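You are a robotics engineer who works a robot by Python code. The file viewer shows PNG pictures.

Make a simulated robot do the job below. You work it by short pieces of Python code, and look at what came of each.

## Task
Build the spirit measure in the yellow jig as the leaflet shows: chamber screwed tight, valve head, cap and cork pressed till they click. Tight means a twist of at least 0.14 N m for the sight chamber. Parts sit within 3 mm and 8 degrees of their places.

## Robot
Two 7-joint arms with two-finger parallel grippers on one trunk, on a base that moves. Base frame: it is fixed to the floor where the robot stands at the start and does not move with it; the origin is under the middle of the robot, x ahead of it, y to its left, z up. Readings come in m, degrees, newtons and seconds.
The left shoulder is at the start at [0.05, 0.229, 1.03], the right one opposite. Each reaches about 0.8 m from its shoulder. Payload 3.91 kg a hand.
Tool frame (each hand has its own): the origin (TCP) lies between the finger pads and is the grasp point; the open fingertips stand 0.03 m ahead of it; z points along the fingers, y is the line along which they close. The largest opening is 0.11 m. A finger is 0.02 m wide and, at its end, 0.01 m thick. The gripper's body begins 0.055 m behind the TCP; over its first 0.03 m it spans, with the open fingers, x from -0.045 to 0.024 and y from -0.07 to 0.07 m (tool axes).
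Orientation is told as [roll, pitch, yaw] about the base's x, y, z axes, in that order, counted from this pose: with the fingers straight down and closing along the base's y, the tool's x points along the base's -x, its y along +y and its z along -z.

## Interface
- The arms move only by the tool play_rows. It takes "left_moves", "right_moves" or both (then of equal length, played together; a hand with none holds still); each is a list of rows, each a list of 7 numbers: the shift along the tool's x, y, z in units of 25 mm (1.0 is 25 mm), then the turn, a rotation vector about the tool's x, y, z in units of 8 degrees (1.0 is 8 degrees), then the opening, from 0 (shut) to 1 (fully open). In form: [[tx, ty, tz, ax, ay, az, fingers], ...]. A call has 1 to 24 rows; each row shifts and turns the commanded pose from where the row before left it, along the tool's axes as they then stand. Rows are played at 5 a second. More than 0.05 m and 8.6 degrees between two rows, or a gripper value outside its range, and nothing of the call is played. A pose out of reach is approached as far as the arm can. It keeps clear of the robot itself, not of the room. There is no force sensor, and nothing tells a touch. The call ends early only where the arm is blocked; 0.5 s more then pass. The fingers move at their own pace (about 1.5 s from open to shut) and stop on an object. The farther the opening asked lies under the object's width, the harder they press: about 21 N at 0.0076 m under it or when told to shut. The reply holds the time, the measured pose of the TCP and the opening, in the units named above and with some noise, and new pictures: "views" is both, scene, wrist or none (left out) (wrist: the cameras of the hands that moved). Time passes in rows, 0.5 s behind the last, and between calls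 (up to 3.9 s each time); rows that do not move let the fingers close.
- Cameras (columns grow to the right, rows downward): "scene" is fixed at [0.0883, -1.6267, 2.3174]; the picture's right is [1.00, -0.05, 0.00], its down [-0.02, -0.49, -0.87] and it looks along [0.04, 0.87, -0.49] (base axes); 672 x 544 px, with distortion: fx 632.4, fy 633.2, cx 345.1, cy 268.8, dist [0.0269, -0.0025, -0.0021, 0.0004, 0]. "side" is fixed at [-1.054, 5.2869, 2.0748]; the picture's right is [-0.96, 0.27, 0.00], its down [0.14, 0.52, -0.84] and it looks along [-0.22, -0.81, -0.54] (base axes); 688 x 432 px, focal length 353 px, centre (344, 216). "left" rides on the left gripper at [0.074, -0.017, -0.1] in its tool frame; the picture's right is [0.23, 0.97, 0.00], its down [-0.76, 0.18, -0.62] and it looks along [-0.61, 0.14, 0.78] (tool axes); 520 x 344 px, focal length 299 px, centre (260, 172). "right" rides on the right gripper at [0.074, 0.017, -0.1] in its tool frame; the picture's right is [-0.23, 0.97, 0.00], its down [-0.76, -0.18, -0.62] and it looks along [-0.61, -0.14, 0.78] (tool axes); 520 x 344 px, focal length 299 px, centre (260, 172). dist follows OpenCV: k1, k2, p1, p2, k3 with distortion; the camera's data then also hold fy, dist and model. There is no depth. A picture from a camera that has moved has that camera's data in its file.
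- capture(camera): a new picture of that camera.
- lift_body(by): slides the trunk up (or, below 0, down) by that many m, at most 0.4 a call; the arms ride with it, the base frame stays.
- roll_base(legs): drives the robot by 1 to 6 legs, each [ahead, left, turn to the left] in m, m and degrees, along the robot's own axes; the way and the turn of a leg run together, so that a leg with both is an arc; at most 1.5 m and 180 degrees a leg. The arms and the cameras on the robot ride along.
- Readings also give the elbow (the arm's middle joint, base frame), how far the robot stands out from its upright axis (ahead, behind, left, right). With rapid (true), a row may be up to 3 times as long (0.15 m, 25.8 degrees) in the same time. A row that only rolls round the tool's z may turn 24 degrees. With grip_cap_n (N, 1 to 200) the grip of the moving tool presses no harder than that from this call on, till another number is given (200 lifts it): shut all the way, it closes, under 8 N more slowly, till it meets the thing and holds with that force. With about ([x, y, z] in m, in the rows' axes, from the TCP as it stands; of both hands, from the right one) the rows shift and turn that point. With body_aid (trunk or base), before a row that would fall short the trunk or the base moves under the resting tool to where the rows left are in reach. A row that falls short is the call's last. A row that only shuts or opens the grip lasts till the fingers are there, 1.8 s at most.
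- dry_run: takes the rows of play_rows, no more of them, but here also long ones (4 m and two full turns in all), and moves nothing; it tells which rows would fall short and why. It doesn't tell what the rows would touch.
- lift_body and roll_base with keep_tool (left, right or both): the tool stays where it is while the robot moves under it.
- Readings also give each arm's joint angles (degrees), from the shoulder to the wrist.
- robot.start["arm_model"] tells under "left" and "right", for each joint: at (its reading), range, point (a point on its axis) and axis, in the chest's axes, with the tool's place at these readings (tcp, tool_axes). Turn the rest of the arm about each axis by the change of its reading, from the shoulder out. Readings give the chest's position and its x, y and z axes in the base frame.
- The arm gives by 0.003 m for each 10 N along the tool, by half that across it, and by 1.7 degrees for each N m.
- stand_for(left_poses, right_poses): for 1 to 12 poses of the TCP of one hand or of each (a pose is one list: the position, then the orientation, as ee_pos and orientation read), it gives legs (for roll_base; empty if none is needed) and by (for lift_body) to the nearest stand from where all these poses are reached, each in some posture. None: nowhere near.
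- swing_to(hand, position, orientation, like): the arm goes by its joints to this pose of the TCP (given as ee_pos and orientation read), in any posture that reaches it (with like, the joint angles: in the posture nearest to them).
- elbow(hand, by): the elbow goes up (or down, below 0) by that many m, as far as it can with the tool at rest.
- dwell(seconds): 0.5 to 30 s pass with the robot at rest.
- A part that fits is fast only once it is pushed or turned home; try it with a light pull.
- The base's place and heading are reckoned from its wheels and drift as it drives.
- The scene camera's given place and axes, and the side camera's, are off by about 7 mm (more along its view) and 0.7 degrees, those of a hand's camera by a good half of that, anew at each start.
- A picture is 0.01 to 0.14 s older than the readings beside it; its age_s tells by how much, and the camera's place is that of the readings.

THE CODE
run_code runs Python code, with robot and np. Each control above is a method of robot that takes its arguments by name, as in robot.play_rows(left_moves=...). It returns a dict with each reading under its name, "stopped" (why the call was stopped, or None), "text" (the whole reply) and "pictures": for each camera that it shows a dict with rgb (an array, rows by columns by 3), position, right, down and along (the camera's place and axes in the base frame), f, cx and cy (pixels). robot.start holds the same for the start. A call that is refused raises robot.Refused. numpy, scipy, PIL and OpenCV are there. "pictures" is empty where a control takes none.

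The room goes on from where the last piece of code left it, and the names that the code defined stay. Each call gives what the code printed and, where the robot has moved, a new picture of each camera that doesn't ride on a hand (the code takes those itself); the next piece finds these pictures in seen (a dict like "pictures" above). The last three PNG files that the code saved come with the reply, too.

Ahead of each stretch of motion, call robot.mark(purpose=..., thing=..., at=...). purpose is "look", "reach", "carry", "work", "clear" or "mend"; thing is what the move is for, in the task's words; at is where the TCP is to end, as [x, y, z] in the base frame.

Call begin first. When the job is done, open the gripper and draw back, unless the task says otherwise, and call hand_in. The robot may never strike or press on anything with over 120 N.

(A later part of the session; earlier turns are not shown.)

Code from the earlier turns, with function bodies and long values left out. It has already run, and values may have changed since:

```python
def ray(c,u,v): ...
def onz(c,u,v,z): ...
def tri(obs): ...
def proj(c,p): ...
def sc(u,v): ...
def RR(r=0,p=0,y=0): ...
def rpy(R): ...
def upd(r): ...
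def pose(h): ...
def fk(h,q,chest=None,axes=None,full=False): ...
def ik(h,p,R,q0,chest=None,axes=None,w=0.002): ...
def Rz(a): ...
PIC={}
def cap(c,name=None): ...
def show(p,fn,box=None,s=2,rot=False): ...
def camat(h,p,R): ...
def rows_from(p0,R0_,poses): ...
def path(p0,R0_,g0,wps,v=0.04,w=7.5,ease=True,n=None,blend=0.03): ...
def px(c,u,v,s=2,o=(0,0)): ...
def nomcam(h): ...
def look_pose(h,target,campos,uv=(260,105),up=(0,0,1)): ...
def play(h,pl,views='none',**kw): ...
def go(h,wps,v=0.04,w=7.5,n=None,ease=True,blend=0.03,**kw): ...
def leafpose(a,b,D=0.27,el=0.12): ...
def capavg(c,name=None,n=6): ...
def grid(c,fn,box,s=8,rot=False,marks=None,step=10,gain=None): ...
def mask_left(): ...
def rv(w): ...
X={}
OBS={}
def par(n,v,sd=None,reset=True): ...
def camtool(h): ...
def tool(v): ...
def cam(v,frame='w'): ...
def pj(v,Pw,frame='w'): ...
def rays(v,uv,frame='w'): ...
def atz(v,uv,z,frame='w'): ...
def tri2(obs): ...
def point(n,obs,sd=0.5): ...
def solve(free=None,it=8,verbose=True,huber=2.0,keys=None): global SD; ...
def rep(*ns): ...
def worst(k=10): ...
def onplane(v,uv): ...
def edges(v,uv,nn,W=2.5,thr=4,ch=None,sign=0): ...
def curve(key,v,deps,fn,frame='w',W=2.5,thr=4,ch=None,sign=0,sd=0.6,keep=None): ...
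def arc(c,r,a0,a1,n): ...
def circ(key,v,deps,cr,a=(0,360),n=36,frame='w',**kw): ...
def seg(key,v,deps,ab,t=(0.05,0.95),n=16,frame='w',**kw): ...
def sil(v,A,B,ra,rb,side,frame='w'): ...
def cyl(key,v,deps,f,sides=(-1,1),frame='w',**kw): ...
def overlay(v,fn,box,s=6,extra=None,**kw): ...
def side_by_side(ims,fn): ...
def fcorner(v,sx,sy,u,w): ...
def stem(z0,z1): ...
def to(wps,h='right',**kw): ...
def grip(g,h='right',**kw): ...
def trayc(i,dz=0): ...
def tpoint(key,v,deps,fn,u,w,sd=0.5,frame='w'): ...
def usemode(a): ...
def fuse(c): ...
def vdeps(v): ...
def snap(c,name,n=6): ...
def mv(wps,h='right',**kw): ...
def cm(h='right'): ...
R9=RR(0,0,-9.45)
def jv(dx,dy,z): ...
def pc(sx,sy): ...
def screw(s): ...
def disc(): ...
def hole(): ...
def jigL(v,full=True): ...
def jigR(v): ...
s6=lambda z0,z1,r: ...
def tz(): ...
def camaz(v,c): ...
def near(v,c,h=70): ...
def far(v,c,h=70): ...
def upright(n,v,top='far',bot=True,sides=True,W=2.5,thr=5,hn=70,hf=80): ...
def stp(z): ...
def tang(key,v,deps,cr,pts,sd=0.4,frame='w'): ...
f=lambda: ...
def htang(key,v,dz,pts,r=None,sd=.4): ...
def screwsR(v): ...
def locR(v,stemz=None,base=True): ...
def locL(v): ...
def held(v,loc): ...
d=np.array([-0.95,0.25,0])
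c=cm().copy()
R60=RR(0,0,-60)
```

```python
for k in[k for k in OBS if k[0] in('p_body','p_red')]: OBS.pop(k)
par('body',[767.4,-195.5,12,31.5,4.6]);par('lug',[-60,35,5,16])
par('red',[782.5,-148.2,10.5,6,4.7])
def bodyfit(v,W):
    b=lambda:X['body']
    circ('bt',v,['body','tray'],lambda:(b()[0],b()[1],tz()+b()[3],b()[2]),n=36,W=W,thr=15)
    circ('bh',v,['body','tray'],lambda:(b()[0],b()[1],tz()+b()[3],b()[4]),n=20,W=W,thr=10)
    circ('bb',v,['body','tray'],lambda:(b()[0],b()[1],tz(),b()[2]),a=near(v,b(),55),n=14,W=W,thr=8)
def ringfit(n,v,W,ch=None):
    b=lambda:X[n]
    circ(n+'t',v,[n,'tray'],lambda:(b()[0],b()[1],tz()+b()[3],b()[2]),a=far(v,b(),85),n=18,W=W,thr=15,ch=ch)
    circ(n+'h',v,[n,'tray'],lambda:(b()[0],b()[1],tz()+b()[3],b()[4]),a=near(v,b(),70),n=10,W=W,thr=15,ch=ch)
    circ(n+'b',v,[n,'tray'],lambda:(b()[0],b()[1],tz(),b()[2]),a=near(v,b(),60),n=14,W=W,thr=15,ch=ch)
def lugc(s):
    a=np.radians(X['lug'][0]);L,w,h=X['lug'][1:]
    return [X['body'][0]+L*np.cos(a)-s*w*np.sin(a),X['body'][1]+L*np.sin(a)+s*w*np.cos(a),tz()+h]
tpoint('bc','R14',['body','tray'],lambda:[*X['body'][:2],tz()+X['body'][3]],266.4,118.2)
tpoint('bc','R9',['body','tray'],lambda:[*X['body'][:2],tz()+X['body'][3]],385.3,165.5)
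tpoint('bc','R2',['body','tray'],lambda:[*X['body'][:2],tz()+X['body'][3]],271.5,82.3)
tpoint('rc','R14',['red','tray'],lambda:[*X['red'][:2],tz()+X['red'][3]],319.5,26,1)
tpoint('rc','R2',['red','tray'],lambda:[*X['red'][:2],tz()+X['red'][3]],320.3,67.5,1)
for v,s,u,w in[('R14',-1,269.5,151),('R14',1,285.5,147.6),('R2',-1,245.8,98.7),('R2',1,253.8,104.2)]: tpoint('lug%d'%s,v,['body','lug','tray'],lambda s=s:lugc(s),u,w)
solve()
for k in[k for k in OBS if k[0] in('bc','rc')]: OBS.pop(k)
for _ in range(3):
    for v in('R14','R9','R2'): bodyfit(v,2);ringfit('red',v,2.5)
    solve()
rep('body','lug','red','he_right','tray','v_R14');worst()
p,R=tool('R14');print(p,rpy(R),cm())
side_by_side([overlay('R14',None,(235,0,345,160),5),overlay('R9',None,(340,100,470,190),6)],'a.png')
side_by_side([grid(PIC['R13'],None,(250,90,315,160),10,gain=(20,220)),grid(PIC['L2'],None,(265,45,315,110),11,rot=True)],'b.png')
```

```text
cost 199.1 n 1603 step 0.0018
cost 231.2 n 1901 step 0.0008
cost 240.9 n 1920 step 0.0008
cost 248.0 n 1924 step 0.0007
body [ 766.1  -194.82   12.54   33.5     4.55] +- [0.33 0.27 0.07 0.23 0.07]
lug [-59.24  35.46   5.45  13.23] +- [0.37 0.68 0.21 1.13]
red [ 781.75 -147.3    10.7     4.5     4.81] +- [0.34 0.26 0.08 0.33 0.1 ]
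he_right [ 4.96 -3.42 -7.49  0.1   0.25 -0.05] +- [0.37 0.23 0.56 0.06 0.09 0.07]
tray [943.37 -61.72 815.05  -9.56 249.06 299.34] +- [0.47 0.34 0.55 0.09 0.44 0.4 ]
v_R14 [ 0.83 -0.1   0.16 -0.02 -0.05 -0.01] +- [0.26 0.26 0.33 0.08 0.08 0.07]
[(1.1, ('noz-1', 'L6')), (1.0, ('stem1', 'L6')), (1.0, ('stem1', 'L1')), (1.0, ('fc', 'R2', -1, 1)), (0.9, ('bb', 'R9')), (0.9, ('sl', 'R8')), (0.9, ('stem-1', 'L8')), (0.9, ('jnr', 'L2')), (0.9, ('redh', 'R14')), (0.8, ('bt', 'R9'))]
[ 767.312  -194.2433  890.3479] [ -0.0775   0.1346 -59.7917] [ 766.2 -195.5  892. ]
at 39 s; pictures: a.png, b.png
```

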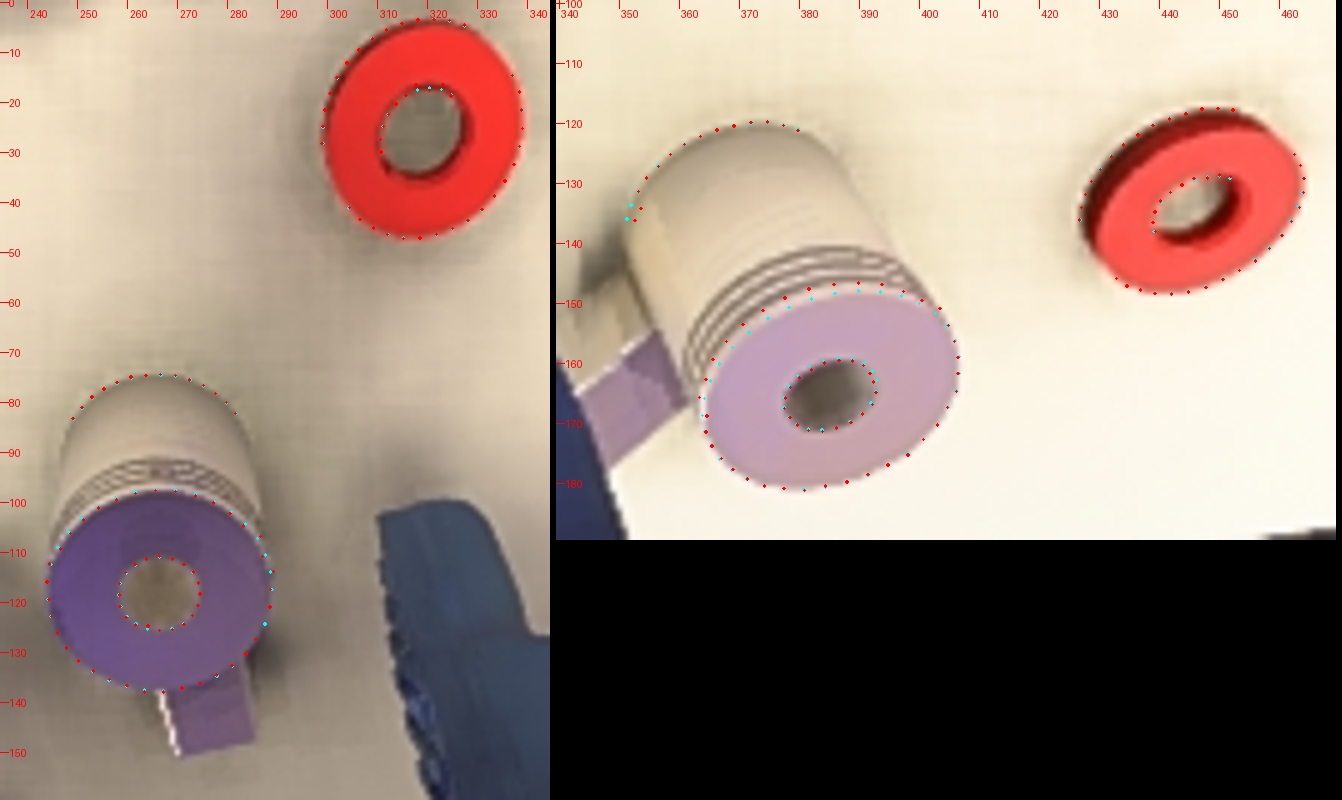

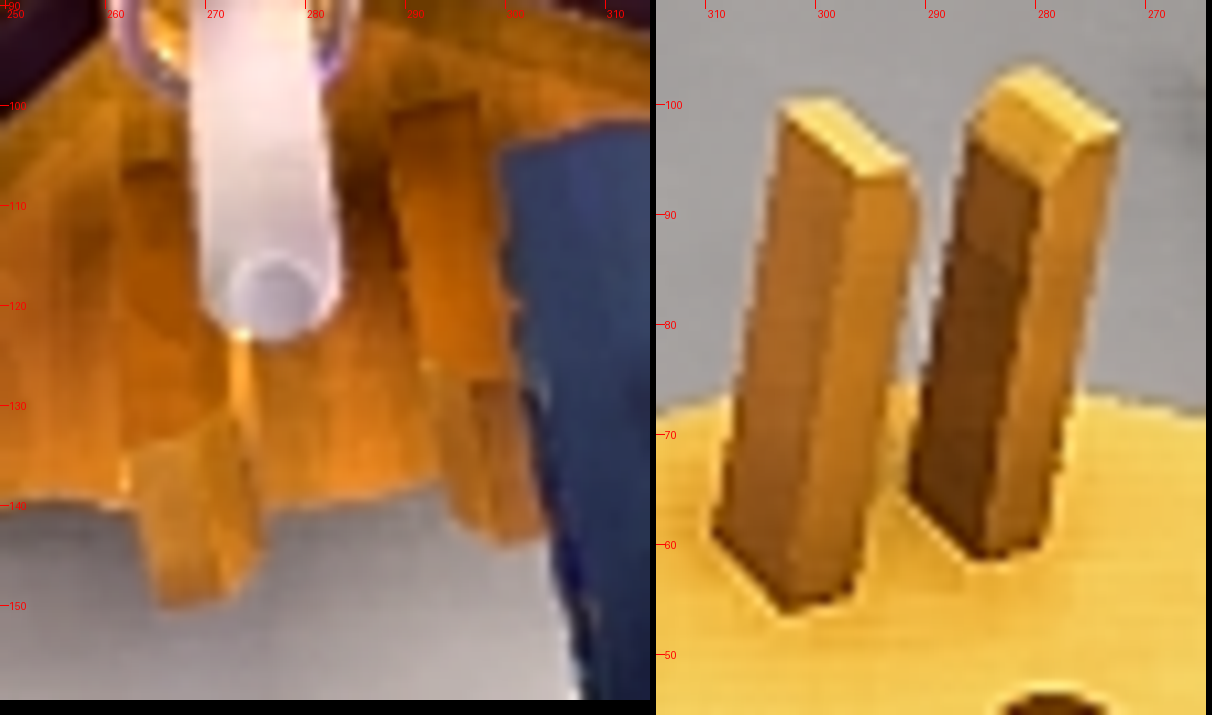

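```python
locR('R13',(865,893),False)
def injig(q): 
    a=np.radians(X['plate'][0]);q=np.atleast_2d(q)-X['jig'][:3];return np.c_[q[:,0]*np.cos(a)+q[:,1]*np.sin(a),-q[:,0]*np.sin(a)+q[:,1]*np.cos(a),q[:,2]].round(2)
print(injig(atz('R13',[[288.3,100.8],[297.3,99.2],[261.3,106.3]],X['jig'][2])))
print(injig(atz('L2',[[302.3,53.6],[296.7,55.4],[309.3,60.8],[285,58.2],[279.4,59.8],[291.5,64.5]],X['jig'][2])))
print('top',injig(tri2([('R13',261.8,135.3),('L2',272.3,97.8)])),'stem',injig(stp(870)),X['plate'][0])
p,R=tool('R14');c=cm().copy();d=X['body'][:2]-p[:2];print(d)
RB=RR(0,0,-60+(X['lug'][0]-rpy(R)[2]))
tgt=np.array([c[0]+d[0],c[1]+d[1],c[2]+(tz()+9+30)-p[2]]);print(tgt,rpy(RB))
robot.mark(purpose='reach',thing='the valve body',at=list(tgt/1000))
play('right',[(np.array([tgt[0],tgt[1],z])/1000,RB,g) for z,g in[(884,0.38),(870,0.35),(tgt[2]+2,0.32),(tgt[2],0.3)]]+[(tgt/1000,RB,0.1)]*3)
snap('right','R15')
grid(PIC['R15'],'a.png',(200,70,340,190),8)
```

```text
R13 tool [811.09  97.28 942.68] [ 0.13  0.07 -9.27] rel cmd [-1.16 -3.18  2.47] rms [0.4, 0.3, 0.2, 0.2, 0.2, 0.2, 0.7, 0.3]
[[ 24.66   7.16   0.  ]
 [ 24.91  14.33   0.  ]
 [ 24.49 -14.78   0.  ]]
[[ 24.67  13.4    0.  ]
 [ 25.24   6.45   0.  ]
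 [ 38.53  13.79   0.  ]
 [ 24.98  -7.81   0.  ]
 [ 25.27 -15.22   0.  ]
 [ 37.78  -7.73   0.  ]]
top [[ 24.7  -14.69  44.14]] stem [[ 0.28 -0.7  40.83]] -9.43580905145511
[-1.2161 -0.5766]
[ 764.9839 -196.0766  855.7023] [  0.      0.    -59.444]
right t 41.2 pos [ 0.7659 -0.1955  0.8556] rpy [-0.1, 0.1, -59.4] w 0.0242 err mm [ 0.9  0.6 -0.1] q [99.5, 48.4, -99.2, 104.6, -84.2, 86.4, -73.3]
at 41 s; pictures: scene, side, a.png
```

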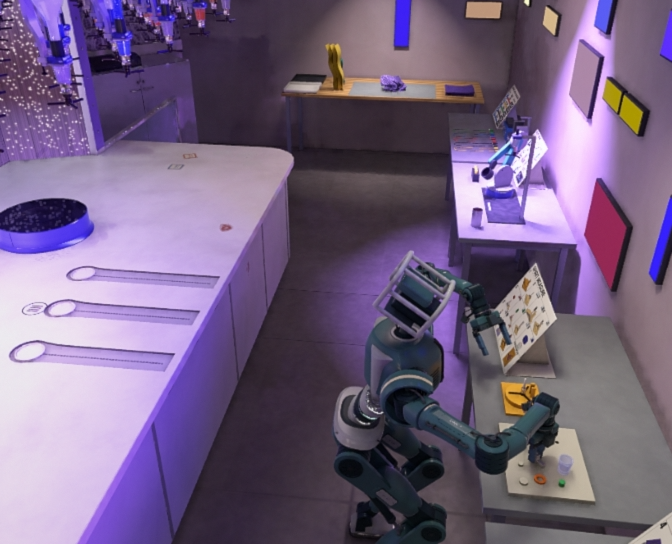

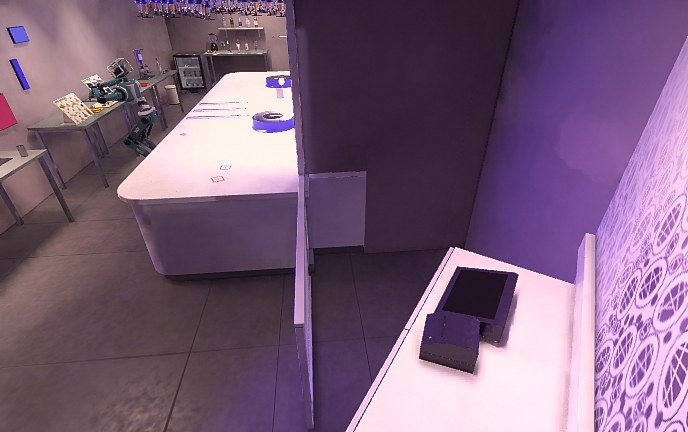

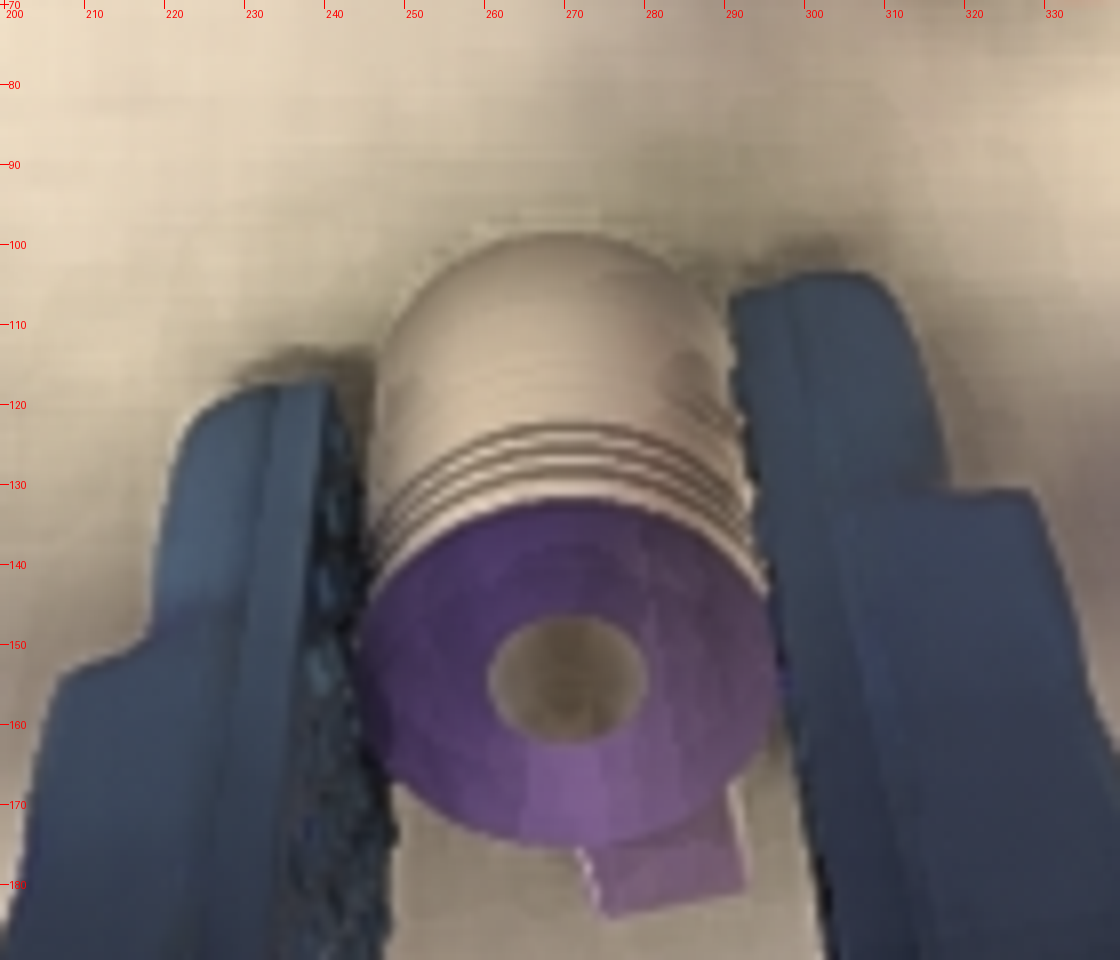

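```python
def hcirc(key,v,z,r,a=(0,360),deps=(),**kw):
    circ(key,v,['h']+list(deps),lambda:(X['h'][0],X['h'][1],X['h'][2]+z,r() if callable(r) else r),a=a,frame='t',**kw)
def drop(*views):
    for k in[k for k in OBS if k[-1] in views and ('h' in OBS[k][0])]: OBS.pop(k)
def droph():
    for k in[k for k in OBS if 'h' in OBS[k][0]]: OBS.pop(k)
droph();vdeps('R15')
p,R=tool('R15');zb=p[2]-tz();print(zb)
par('h',[0,0,zb],[3,.5,.7])   # x,y,z of the held part's bottom in the tool frame
for _ in range(2):
    hcirc('hh','R15',-33.5,4.55,n=24,W=3,thr=10);hcirc('ht','R15',-33.5,12.54,a=(-60,70),n=16,W=2,thr=15);hcirc('ht2','R15',-33.5,12.54,a=(185,235),n=8,W=2,thr=15)
    hcirc('hb','R15',0,12.54,a=(-40,60),n=14,W=3,thr=8)
    solve(free=['h'],verbose=False)
rep('h');hs=X['h'].copy()
e=atz('R15',[[274.8,184],[292.8,180.5]],hs[2]-13.2,'t');m=e.mean(0)-hs;lugang=np.degrees(np.arctan2(m[1],-m[0]));print(e,lugang)
overlay('R15','b.png',(230,85,310,190),7)
RJ=RR(0,0,-9.25-lugang-0.1)
BI=np.array([1.7,0.0,1.2])
tg=np.array([814.17,101.0,901.6+5])-RJ@hs-BI;print(tg,rpy(RJ))
c=cm().copy()
robot.mark(purpose='carry',thing='the valve body',at=[0.814,0.101,0.893])
mv([(c+[0,0,35],RB,0.1),([772,-160,935],RR(0,0,-50),0.1),(tg+[-4,-28,12],RJ,0.1),(tg+[0,0,7],RJ,0.1),(tg,RJ,0.1)],v=0.04,blend=0.02)
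snap('right','R16');snap('left','L16')
side_by_side([grid(PIC['R16'],None,(225,50,315,190),6),grid(PIC['L16'],None,(235,85,305,155),11,rot=True)],'a.png')
```

```text
40.77611644035187
h [-0.29 -0.01 40.24] +- [0.23 0.1  0.38]
[[-35.8169  -4.2358  27.0368]
 [-35.5327   6.6032  27.0368]] 1.9317704430519018
[812.1896 101.066  945.6368] [  0.       0.     -11.2818]
right t 43.9 pos [0.8159 0.1027 0.9458] rpy [0.1, 0.0, -11.3] w 0.0242 err mm [3.7 1.6 0.2] q [104.6, -4.1, -89.8, 66.9, -76.1, 94.8, -105.2]
at 44 s; pictures: scene, side, b.png, a.png
```

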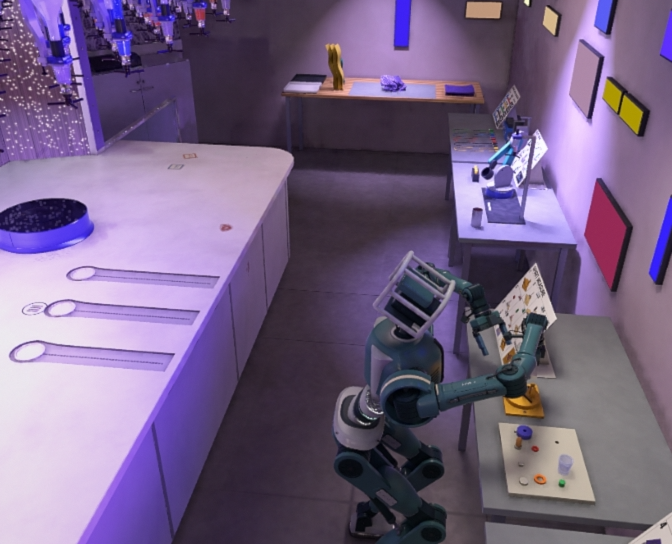

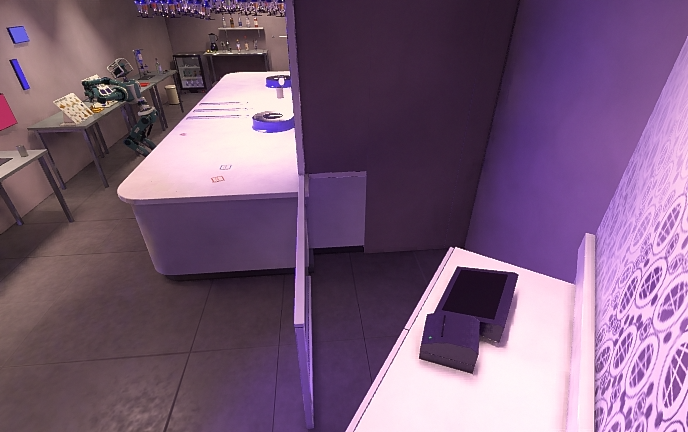

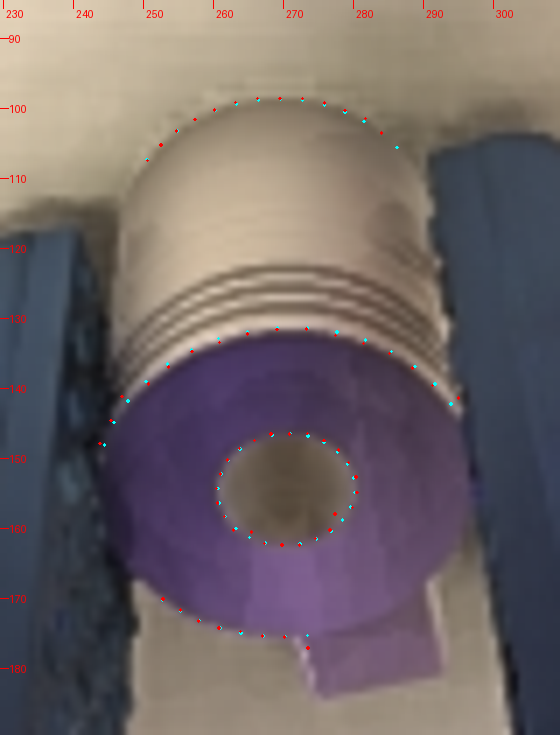

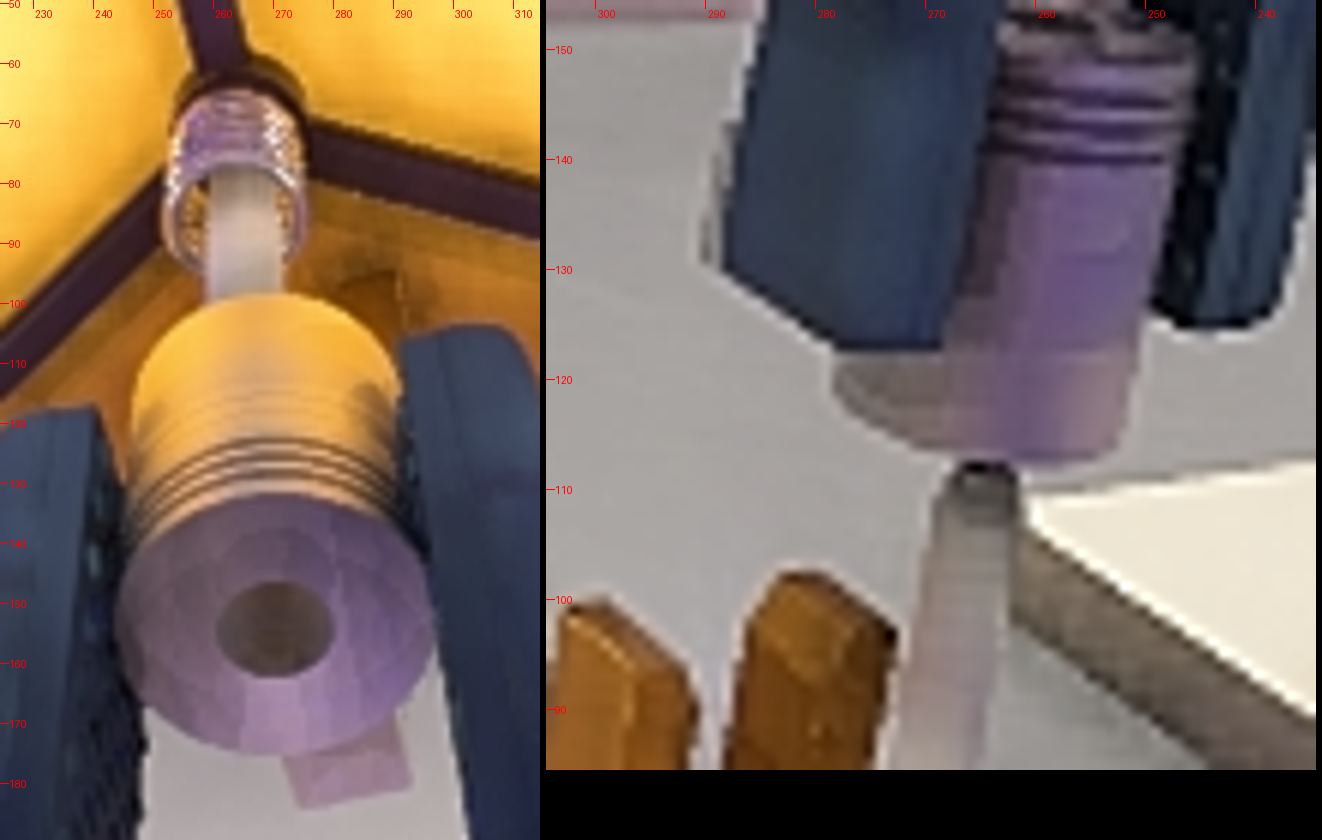

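```python
locR('R16',(864,872),False);locL('L16')
droph();par('h',hs,[1,.5,.7])
def hworld(v,z): return held(v,[X['h'][0],X['h'][1],X['h'][2]+z])
for _ in range(2):
    hcirc('hh','R16',-33.5,4.55,n=24,W=2,thr=10);hcirc('ht2','R16',-33.5,12.54,a=(185,235),n=8,W=2,thr=15)
    hcirc('hb','R16',0,12.54,a=(-50,70),n=14,W=2,thr=8)
    cyl('hs','L16',['h'],lambda:(hworld('R16',-.5),hworld('R16',-6),12.54,12.54),n=6,W=2)
    circ('hbl','L16',['h'],lambda:(*hworld('R16',0),12.54),a=near('L16',X['st'],75),n=14,W=2)
    solve(free=['h'],verbose=False)
rep('h');print('bottom',hworld('R16',0),'tip',np.array(stp(X['st'][3])))
# where the stem now stands in the left picture
par('stl',[0.],[1]);
def Lshift(v,z0,z1,r=4,c=None):
    """sideways offset (mm, to the left picture's right) of an upright cylinder from c"""
    c=np.array(stp(z0)[:2]) if c is None else np.array(c[:2]);a=np.radians(camaz(v,c));s=np.array([np.sin(a),-np.cos(a)])
    par('ls',[0,r],[3,.5])
    for _ in range(2):
        cyl('lsh',v,['ls'],lambda:([*(c+s*X['ls'][0]),z0],[*(c+s*X['ls'][0]),z1],X['ls'][1],X['ls'][1]),n=10,W=2)
        solve(free=['ls'],verbose=False)
    for k in[k for k in OBS if 'ls' in OBS[k][0]]: OBS.pop(k)
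    return X['ls'].round(2),s.round(2)
print(Lshift('L16',880,895),Lshift('L8',880,895),Lshift('L13',880,895))
side_by_side([overlay('R16',None,(235,70,305,185),7),overlay('L16',None,(245,95,290,135),16,rot=True,extra=pj('L16',[stp(z) for z in range(890,925,2)]))],'a.png')
```

```text
R16 tool [814.79 101.97 946.71] [  0.31   0.14 -11.27] rel cmd [2.6  0.9  1.07] rms [0.5, 0.3, 0.2, 0.2, 0.3, 0.3, 1.0, 0.3]
L16 [-0.   -0.02 -0.07  0.    0.01  0.  ]
h [-0.3   0.1  40.29] +- [0.14 0.09 0.19]
bottom [815.0446 102.2392 906.4161] tip [813.8142 101.1584 901.7534]
(array([0.17, 4.06]), array([0.77, 0.63])) (array([0.08, 4.09]), array([0.77, 0.63])) (array([0.69, 4.18]), array([0.78, 0.63]))
at 44 s; pictures: a.png
```

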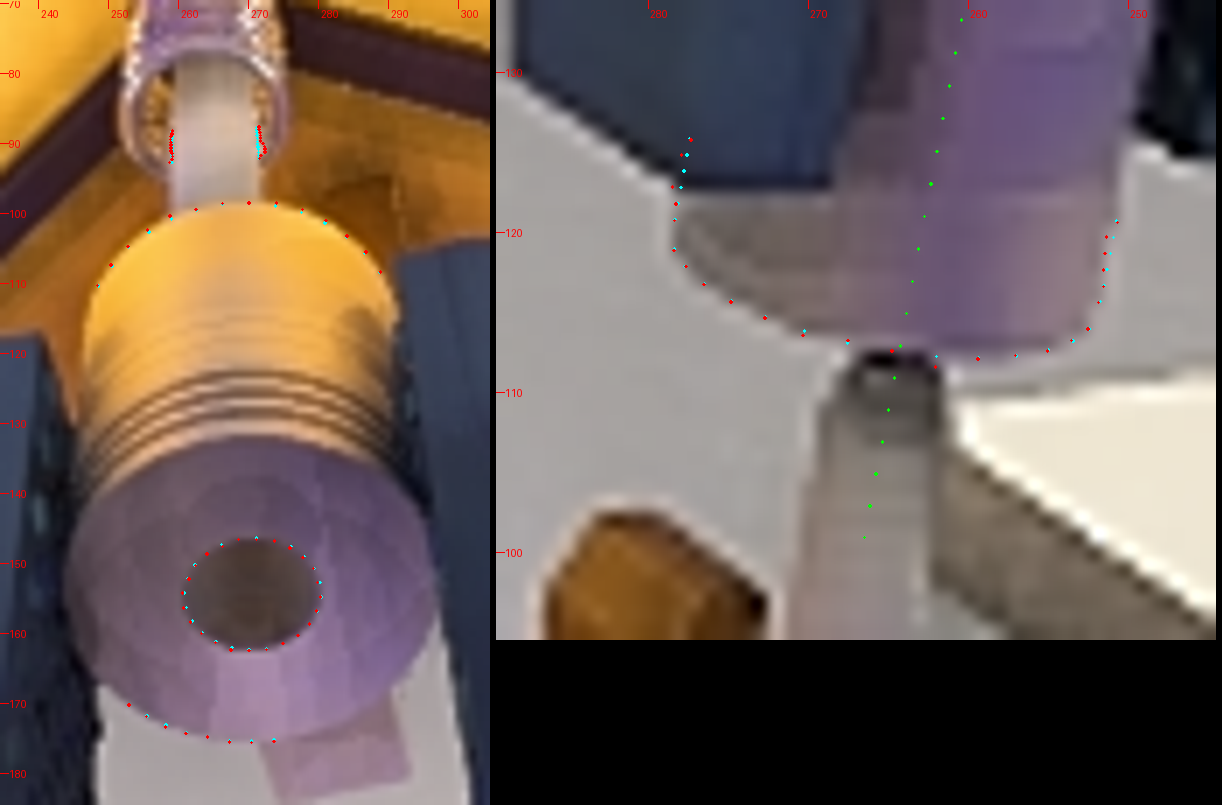

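```python
c=cm().copy();d=np.array([-1.1,-0.95,0])
play('right',[((c+d*k+[0,0,z])/1000,RJ,0.1) for k,z in[(1,-2),(1,-7),(1,-14),(1,-23),(1,-32),(1,-40),(1,-44)]])
snap('right','R17');snap('left','L17')
locR('R17',None,False);locL('L17');print(hworld('R17',0))
side_by_side([grid(PIC['R17'],None,(215,70,325,210),5),grid(PIC['L17'],None,(240,30,315,120),9,rot=True)],'a.png')
```

```text
right t 45.8 pos [0.8145 0.1012 0.902 ] rpy [0.3, 0.2, -11.2] w 0.0242 err mm [3.4 1.1 0.4] q [100.5, -2.8, -92.3, 70.4, -78.9, 90.6, -103.8]
R17 tool [813.58 100.84 902.67] [  0.3    0.26 -11.19] rel cmd [2.49 0.72 1.04] rms [0.4, 0.9, 0.1, 0.3, 0.2, 0.4]
L17 [ 0.04  0.12 -0.15  0.01  0.01  0.01]
[813.7506 101.1185 862.3828]
at 46 s; pictures: scene, side, a.png
```

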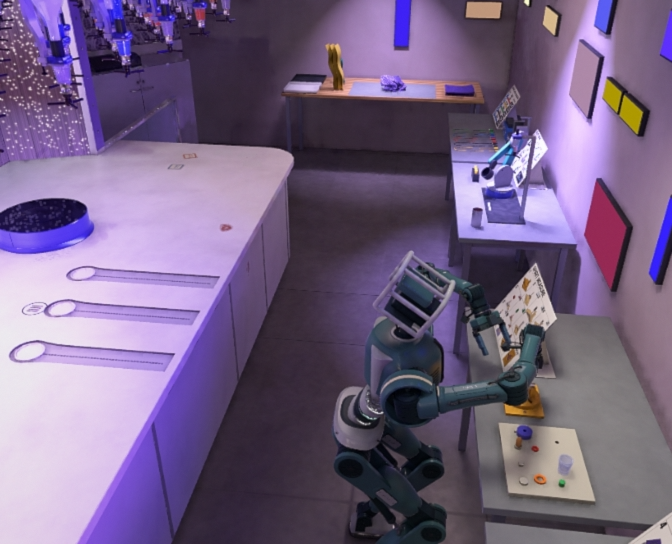

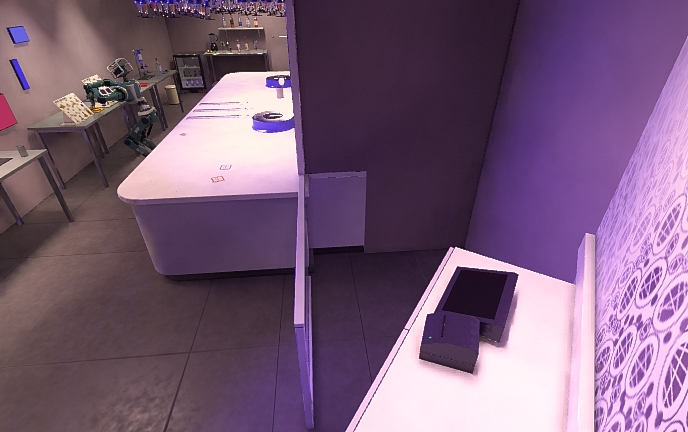

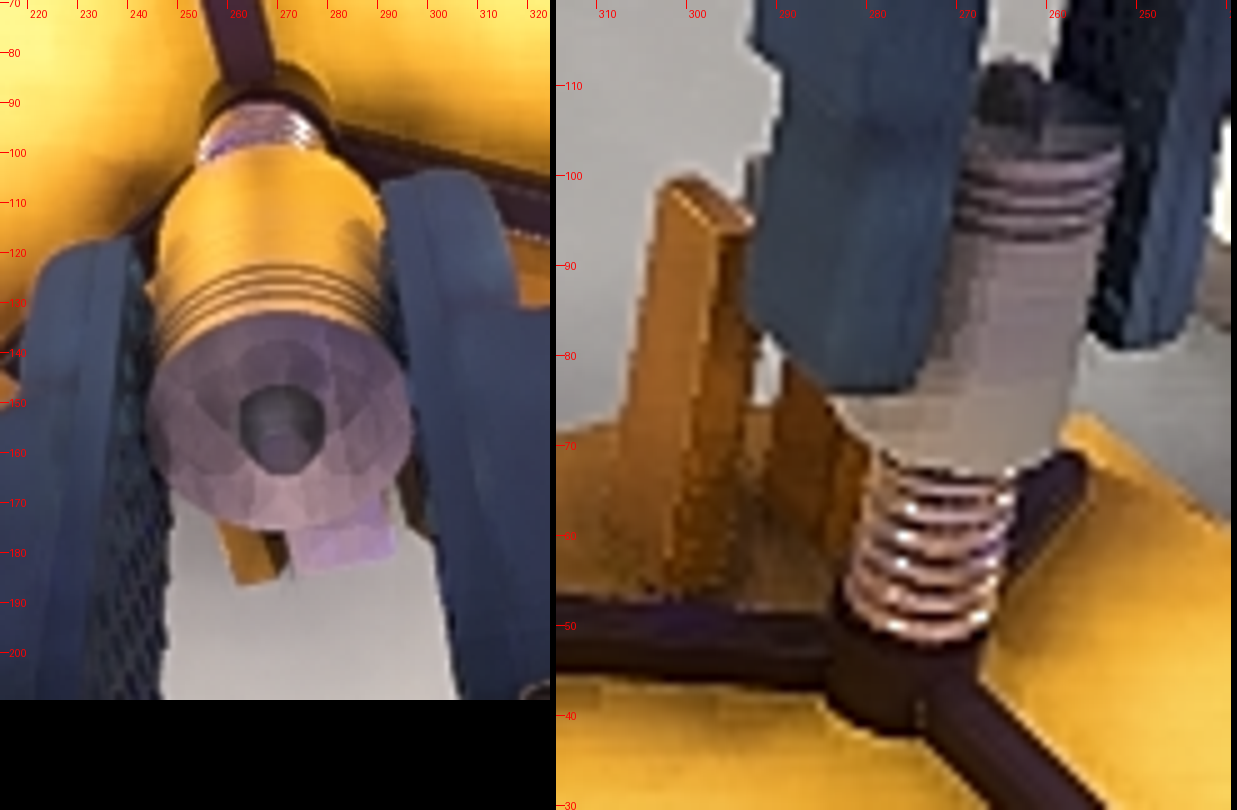

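```python
c=cm().copy()
play('right',[((c+[0,0,z])/1000,RJ,0.1) for z in(-3,-6,-9,-11)])
snap('right','R18');snap('left','L18')
locR('R18',None,False);locL('L18');print(hworld('R18',0))
side_by_side([grid(PIC['R18'],None,(215,70,325,210),5),grid(PIC['L18'],None,(240,30,315,120),9,rot=True)],'a.png')
```

```text
right t 47.0 pos [0.8136 0.1021 0.8911] rpy [0.2, 0.1, -11.2] w 0.0242 err mm [2.5 2.  0.5] q [99.6, -2.8, -93.1, 71.0, -79.7, 89.6, -103.4]
R18 tool [812.96 101.19 891.65] [  0.15   0.1  -11.2 ] rel cmd [1.88 1.07 1.02] rms [0.5, 0.6, 0.2, 0.2, 0.2, 0.2]
L18 [-0.01  0.02 -0.07  0.    0.01  0.  ]
[813.2288 101.3414 851.3621]
at 47 s; pictures: scene, side, a.png
```

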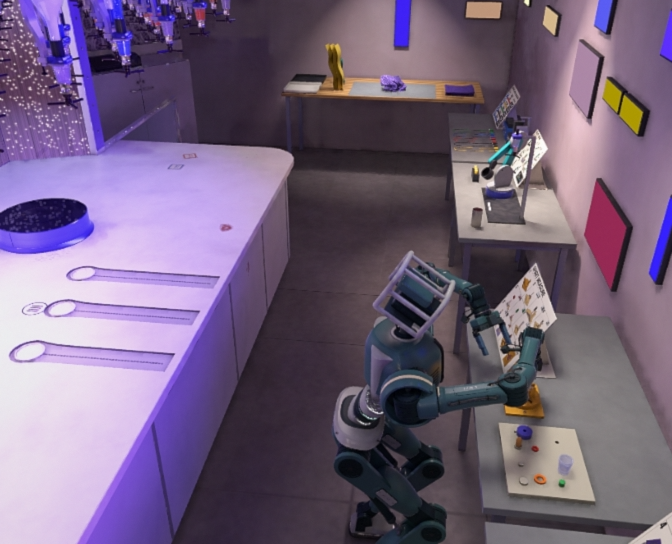

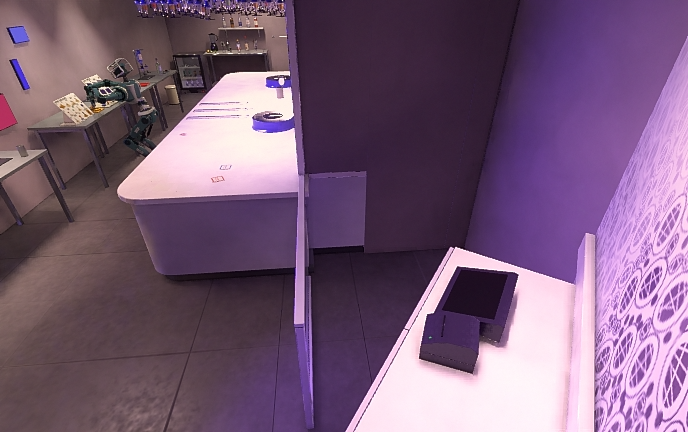

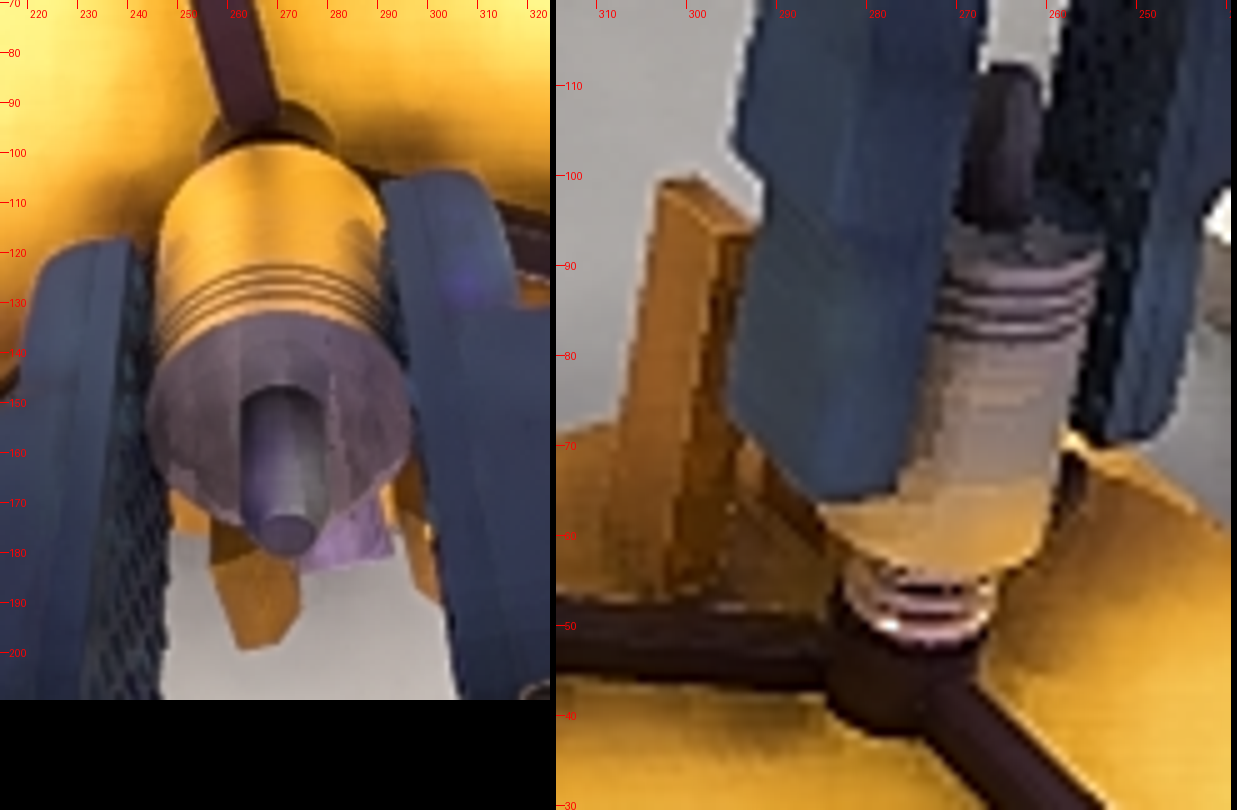

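```python
c=cm().copy()+[0.4,0,-2]
play('right',[(c/1000,RJ,0.1),(c/1000,RJ,0.1)])
snap('left','L19a')
robot.mark(purpose='clear',thing='the valve body',at=[c[0]/1000,c[1]/1000,0.945])
play('right',[(c/1000,RJ,0.31),(c/1000,RJ,0.32),((c+[0,0,18])/1000,RJ,0.32),((c+[0,0,45])/1000,RJ,0.32),((c+[0,0,56])/1000,RJ,0.32)])
snap('right','R19');snap('left','L19')
robot.mark(purpose='reach',thing='the red seal',at=[0.7818,-0.1473,0.868])
mv([([805,55,948],R9,0.31),([781,-135,910],R9,0.3),([780.5,-147.3,868],R9,0.3)],v=0.045)
snap('right','R20')
side_by_side([grid(PIC['L19a'],None,(245,35,305,125),7,rot=True),grid(PIC['L19'],None,(245,35,305,125),7,rot=True),grid(PIC['R19'],None,(230,50,310,160),6)],'a.png')
grid(PIC['R20'],'b.png',(180,30,380,170),6)
```

```text
right t 47.4 pos [0.8136 0.102  0.8911] rpy [0.3, 0.1, -11.2] w 0.0242 err mm [2.1 1.9 2.5] q [99.5, -2.7, -93.1, 71.1, -79.7, 89.5, -103.4]
right t 49.1 pos [0.812  0.1013 0.9448] rpy [0.3, 0.1, -11.2] w 0.0345 err mm [0.5 1.2 0.2] q [104.2, -3.2, -89.5, 68.7, -76.5, 94.5, -104.5]
right t 51.1 pos [ 0.7829 -0.148   0.8658] rpy [0.5, 0.1, -9.5] w 0.0334 err mm [ 2.4 -0.7 -2.2] q [98.4, 40.3, -96.0, 101.1, -83.6, 87.9, -118.4]
at 51 s; pictures: scene, side, a.png, b.png
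```

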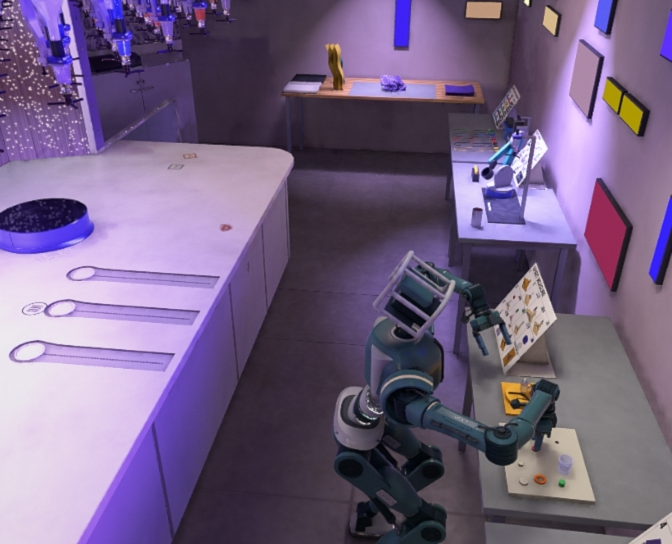

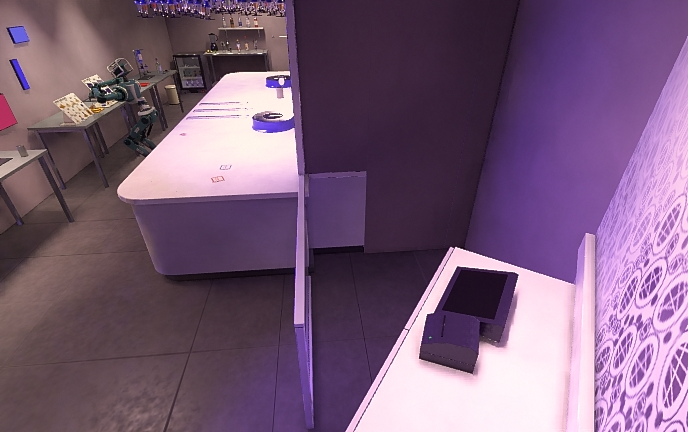

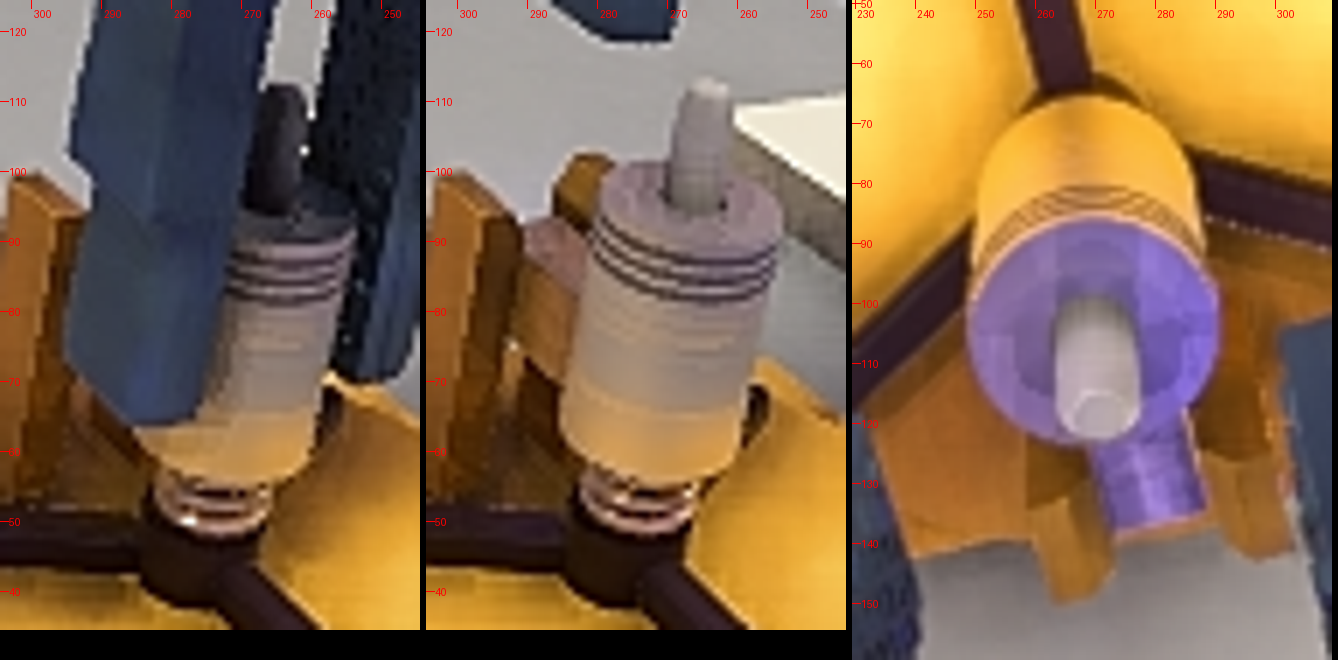

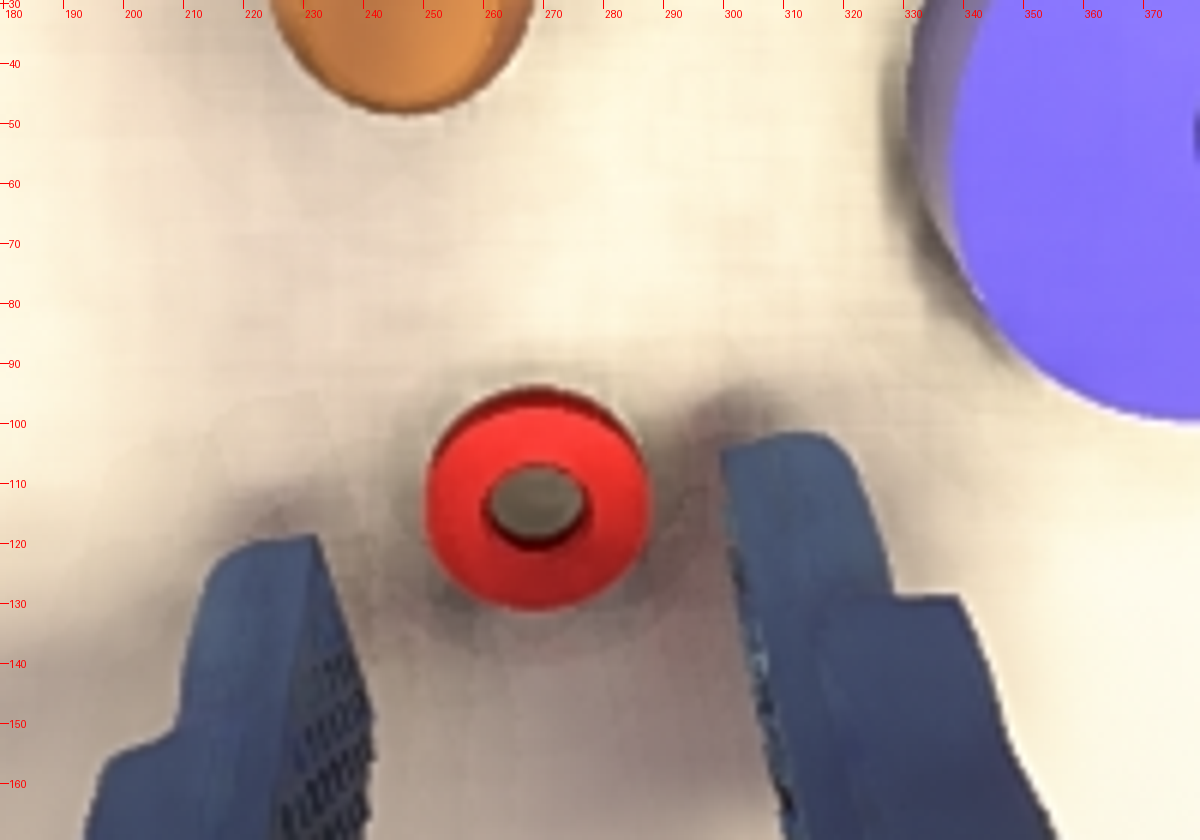

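```python
droph();locR('R19',None,False);locL('L19')
par('bj',[813.6,101.2,884.6]);par('tip',[813.9,101.2,901.7])
for _ in range(2):
    circ('bjt','R19',['bj'],lambda:(*X['bj'],12.54),a=(40,300),n=26,W=2,thr=15)
    circ('bjb','R19',['bj'],lambda:(X['bj'][0],X['bj'][1],X['bj'][2]-33.5,12.54),a=near('R19',X['bj'],60),n=12,W=2,thr=10)
    circ('bjb','L19',['bj'],lambda:(X['bj'][0],X['bj'][1],X['bj'][2]-33.5,12.54),a=near('L19',X['bj'],75),n=14,W=1.5,thr=10)
    circ('bjt','L19',['bj'],lambda:(*X['bj'],12.54),a=(215,270),n=8,W=1.5,thr=10)
    cyl('bjs','L19',['bj'],lambda:([*X['bj'][:2],X['bj'][2]-30],[*X['bj'][:2],X['bj'][2]-3],12.54,12.54),n=12,W=1.5)
    for v in('R19','L19'):
        cyl('tips',v,['tip'],lambda:([*X['tip'][:2],888],[*X['tip'][:2],897],4,4),n=8,W=1.5)
    circ('tipt','R19',['tip'],lambda:(*X['tip'],2.4),a=near('R19',X['tip'],70),n=8,W=1.2)
    circ('tipt','L19',['tip'],lambda:(*X['tip'],2.4),a=far('L19',X['tip'],50),n=5,W=1.2)
    solve(free=['bj','tip'],verbose=False)
rep('bj','tip')
for _ in range(2):
    ringfit('red','R20',3);circ('redtn','R20',['red','tray'],lambda:(*X['red'][:2],tz()+X['red'][3],X['red'][2]),a=near('R20',X['red'],50),n=10,W=2)
    solve(free=['red','v_R20'],verbose=False)
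rep('red','v_R20');p,R=tool('R20');print(p,rpy(R),cm(),X['red'][:2]-p[:2])
side_by_side([overlay('R19',None,(240,55,300,130),8),overlay('L19',None,(245,45,295,120),8,rot=True),overlay('R20',None,(245,85,295,140),8)],'a.png')
```

```text
R19 tool [811.71 100.25 944.27] [  0.31   0.07 -11.16] rel cmd [ 0.22  0.13 -0.37] rms [0.4, 0.3, 0.2, 0.2, 0.1, 0.2]
L19 [-0.02  0.03 -0.09  0.    0.01  0.  ]
bj [812.74 101.2  885.2 ] +- [0.11 0.12 0.22]
tip [813.16 101.26 901.65] +- [0.2  0.12 0.3 ]
red [ 781.81 -147.32   10.71    4.46    4.92] +- [0.08 0.06 0.06 0.21 0.08]
v_R20 [-0.54  0.83 -0.41  0.03  0.02  0.  ] +- [0.19 0.13 0.35 0.08 0.08 0.08]
[ 781.3383 -147.8658  865.9035] [ 0.4647  0.057  -9.4106] [ 780.5 -147.3  868. ] [0.4713 0.5463]
at 51 s; pictures: a.png
```

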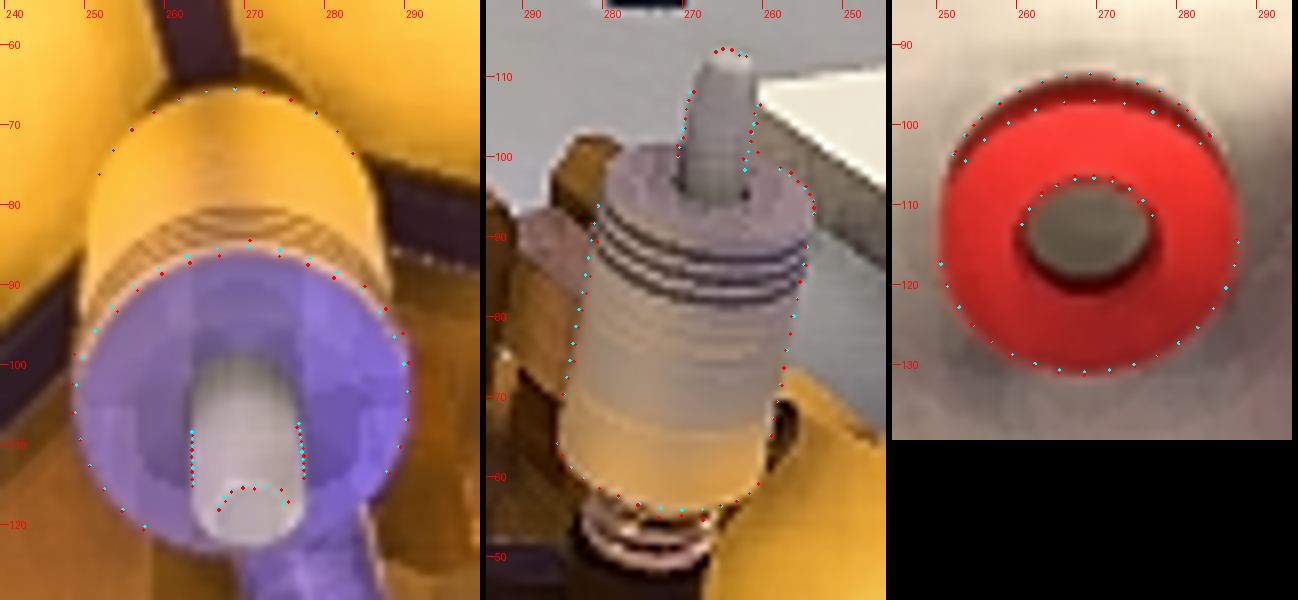

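```python
c=cm().copy();d=X['red'][:2]-p[:2]
tgt=np.array([c[0]+d[0],c[1]+d[1],c[2]+(tz()+0.8+30)-p[2]]);print(tgt)
robot.mark(purpose='reach',thing='the red seal',at=list(tgt/1000))
play('right',[(np.array([tgt[0],tgt[1],z])/1000,R9,g) for z,g in[(862,0.29),(853,0.27),(tgt[2]+1,0.25),(tgt[2],0.25)]])
snap('right','R21');vdeps('R21')
for _ in range(2):
    ringfit('red','R21',3);circ('redtn','R21',['red','tray'],lambda:(*X['red'][:2],tz()+X['red'][3],X['red'][2]),a=near('R21',X['red'],50),n=10,W=2)
    solve(free=['v_R21'],verbose=False)
rep('v_R21');p,R=tool('R21');print(p,rpy(R),cm(),X['red'][:2]-p[:2],'tips over tray',p[2]-30-tz())
overlay('R21','a.png',(215,85,325,165),9)
```

```text
[ 780.9713 -146.7537  847.9467]
right t 52.0 pos [ 0.7828 -0.1462  0.8477] rpy [0.1, -0.1, -9.5] w 0.027 err mm [ 1.8  0.6 -0.2] q [96.5, 40.0, -97.0, 101.1, -85.6, 86.2, -118.2]
v_R21 [-0.36  0.04 -0.44  0.    0.01 -0.  ] +- [0.18 0.1  0.32 0.08 0.08 0.08]
[ 781.787  -146.7813  847.5582] [ 0.1514 -0.0225 -9.393 ] [ 780.9713 -146.7537  847.9467] [ 0.0226 -0.5382] tips over tray 2.5080252078997773
at 52 s; pictures: scene, side, a.png
```

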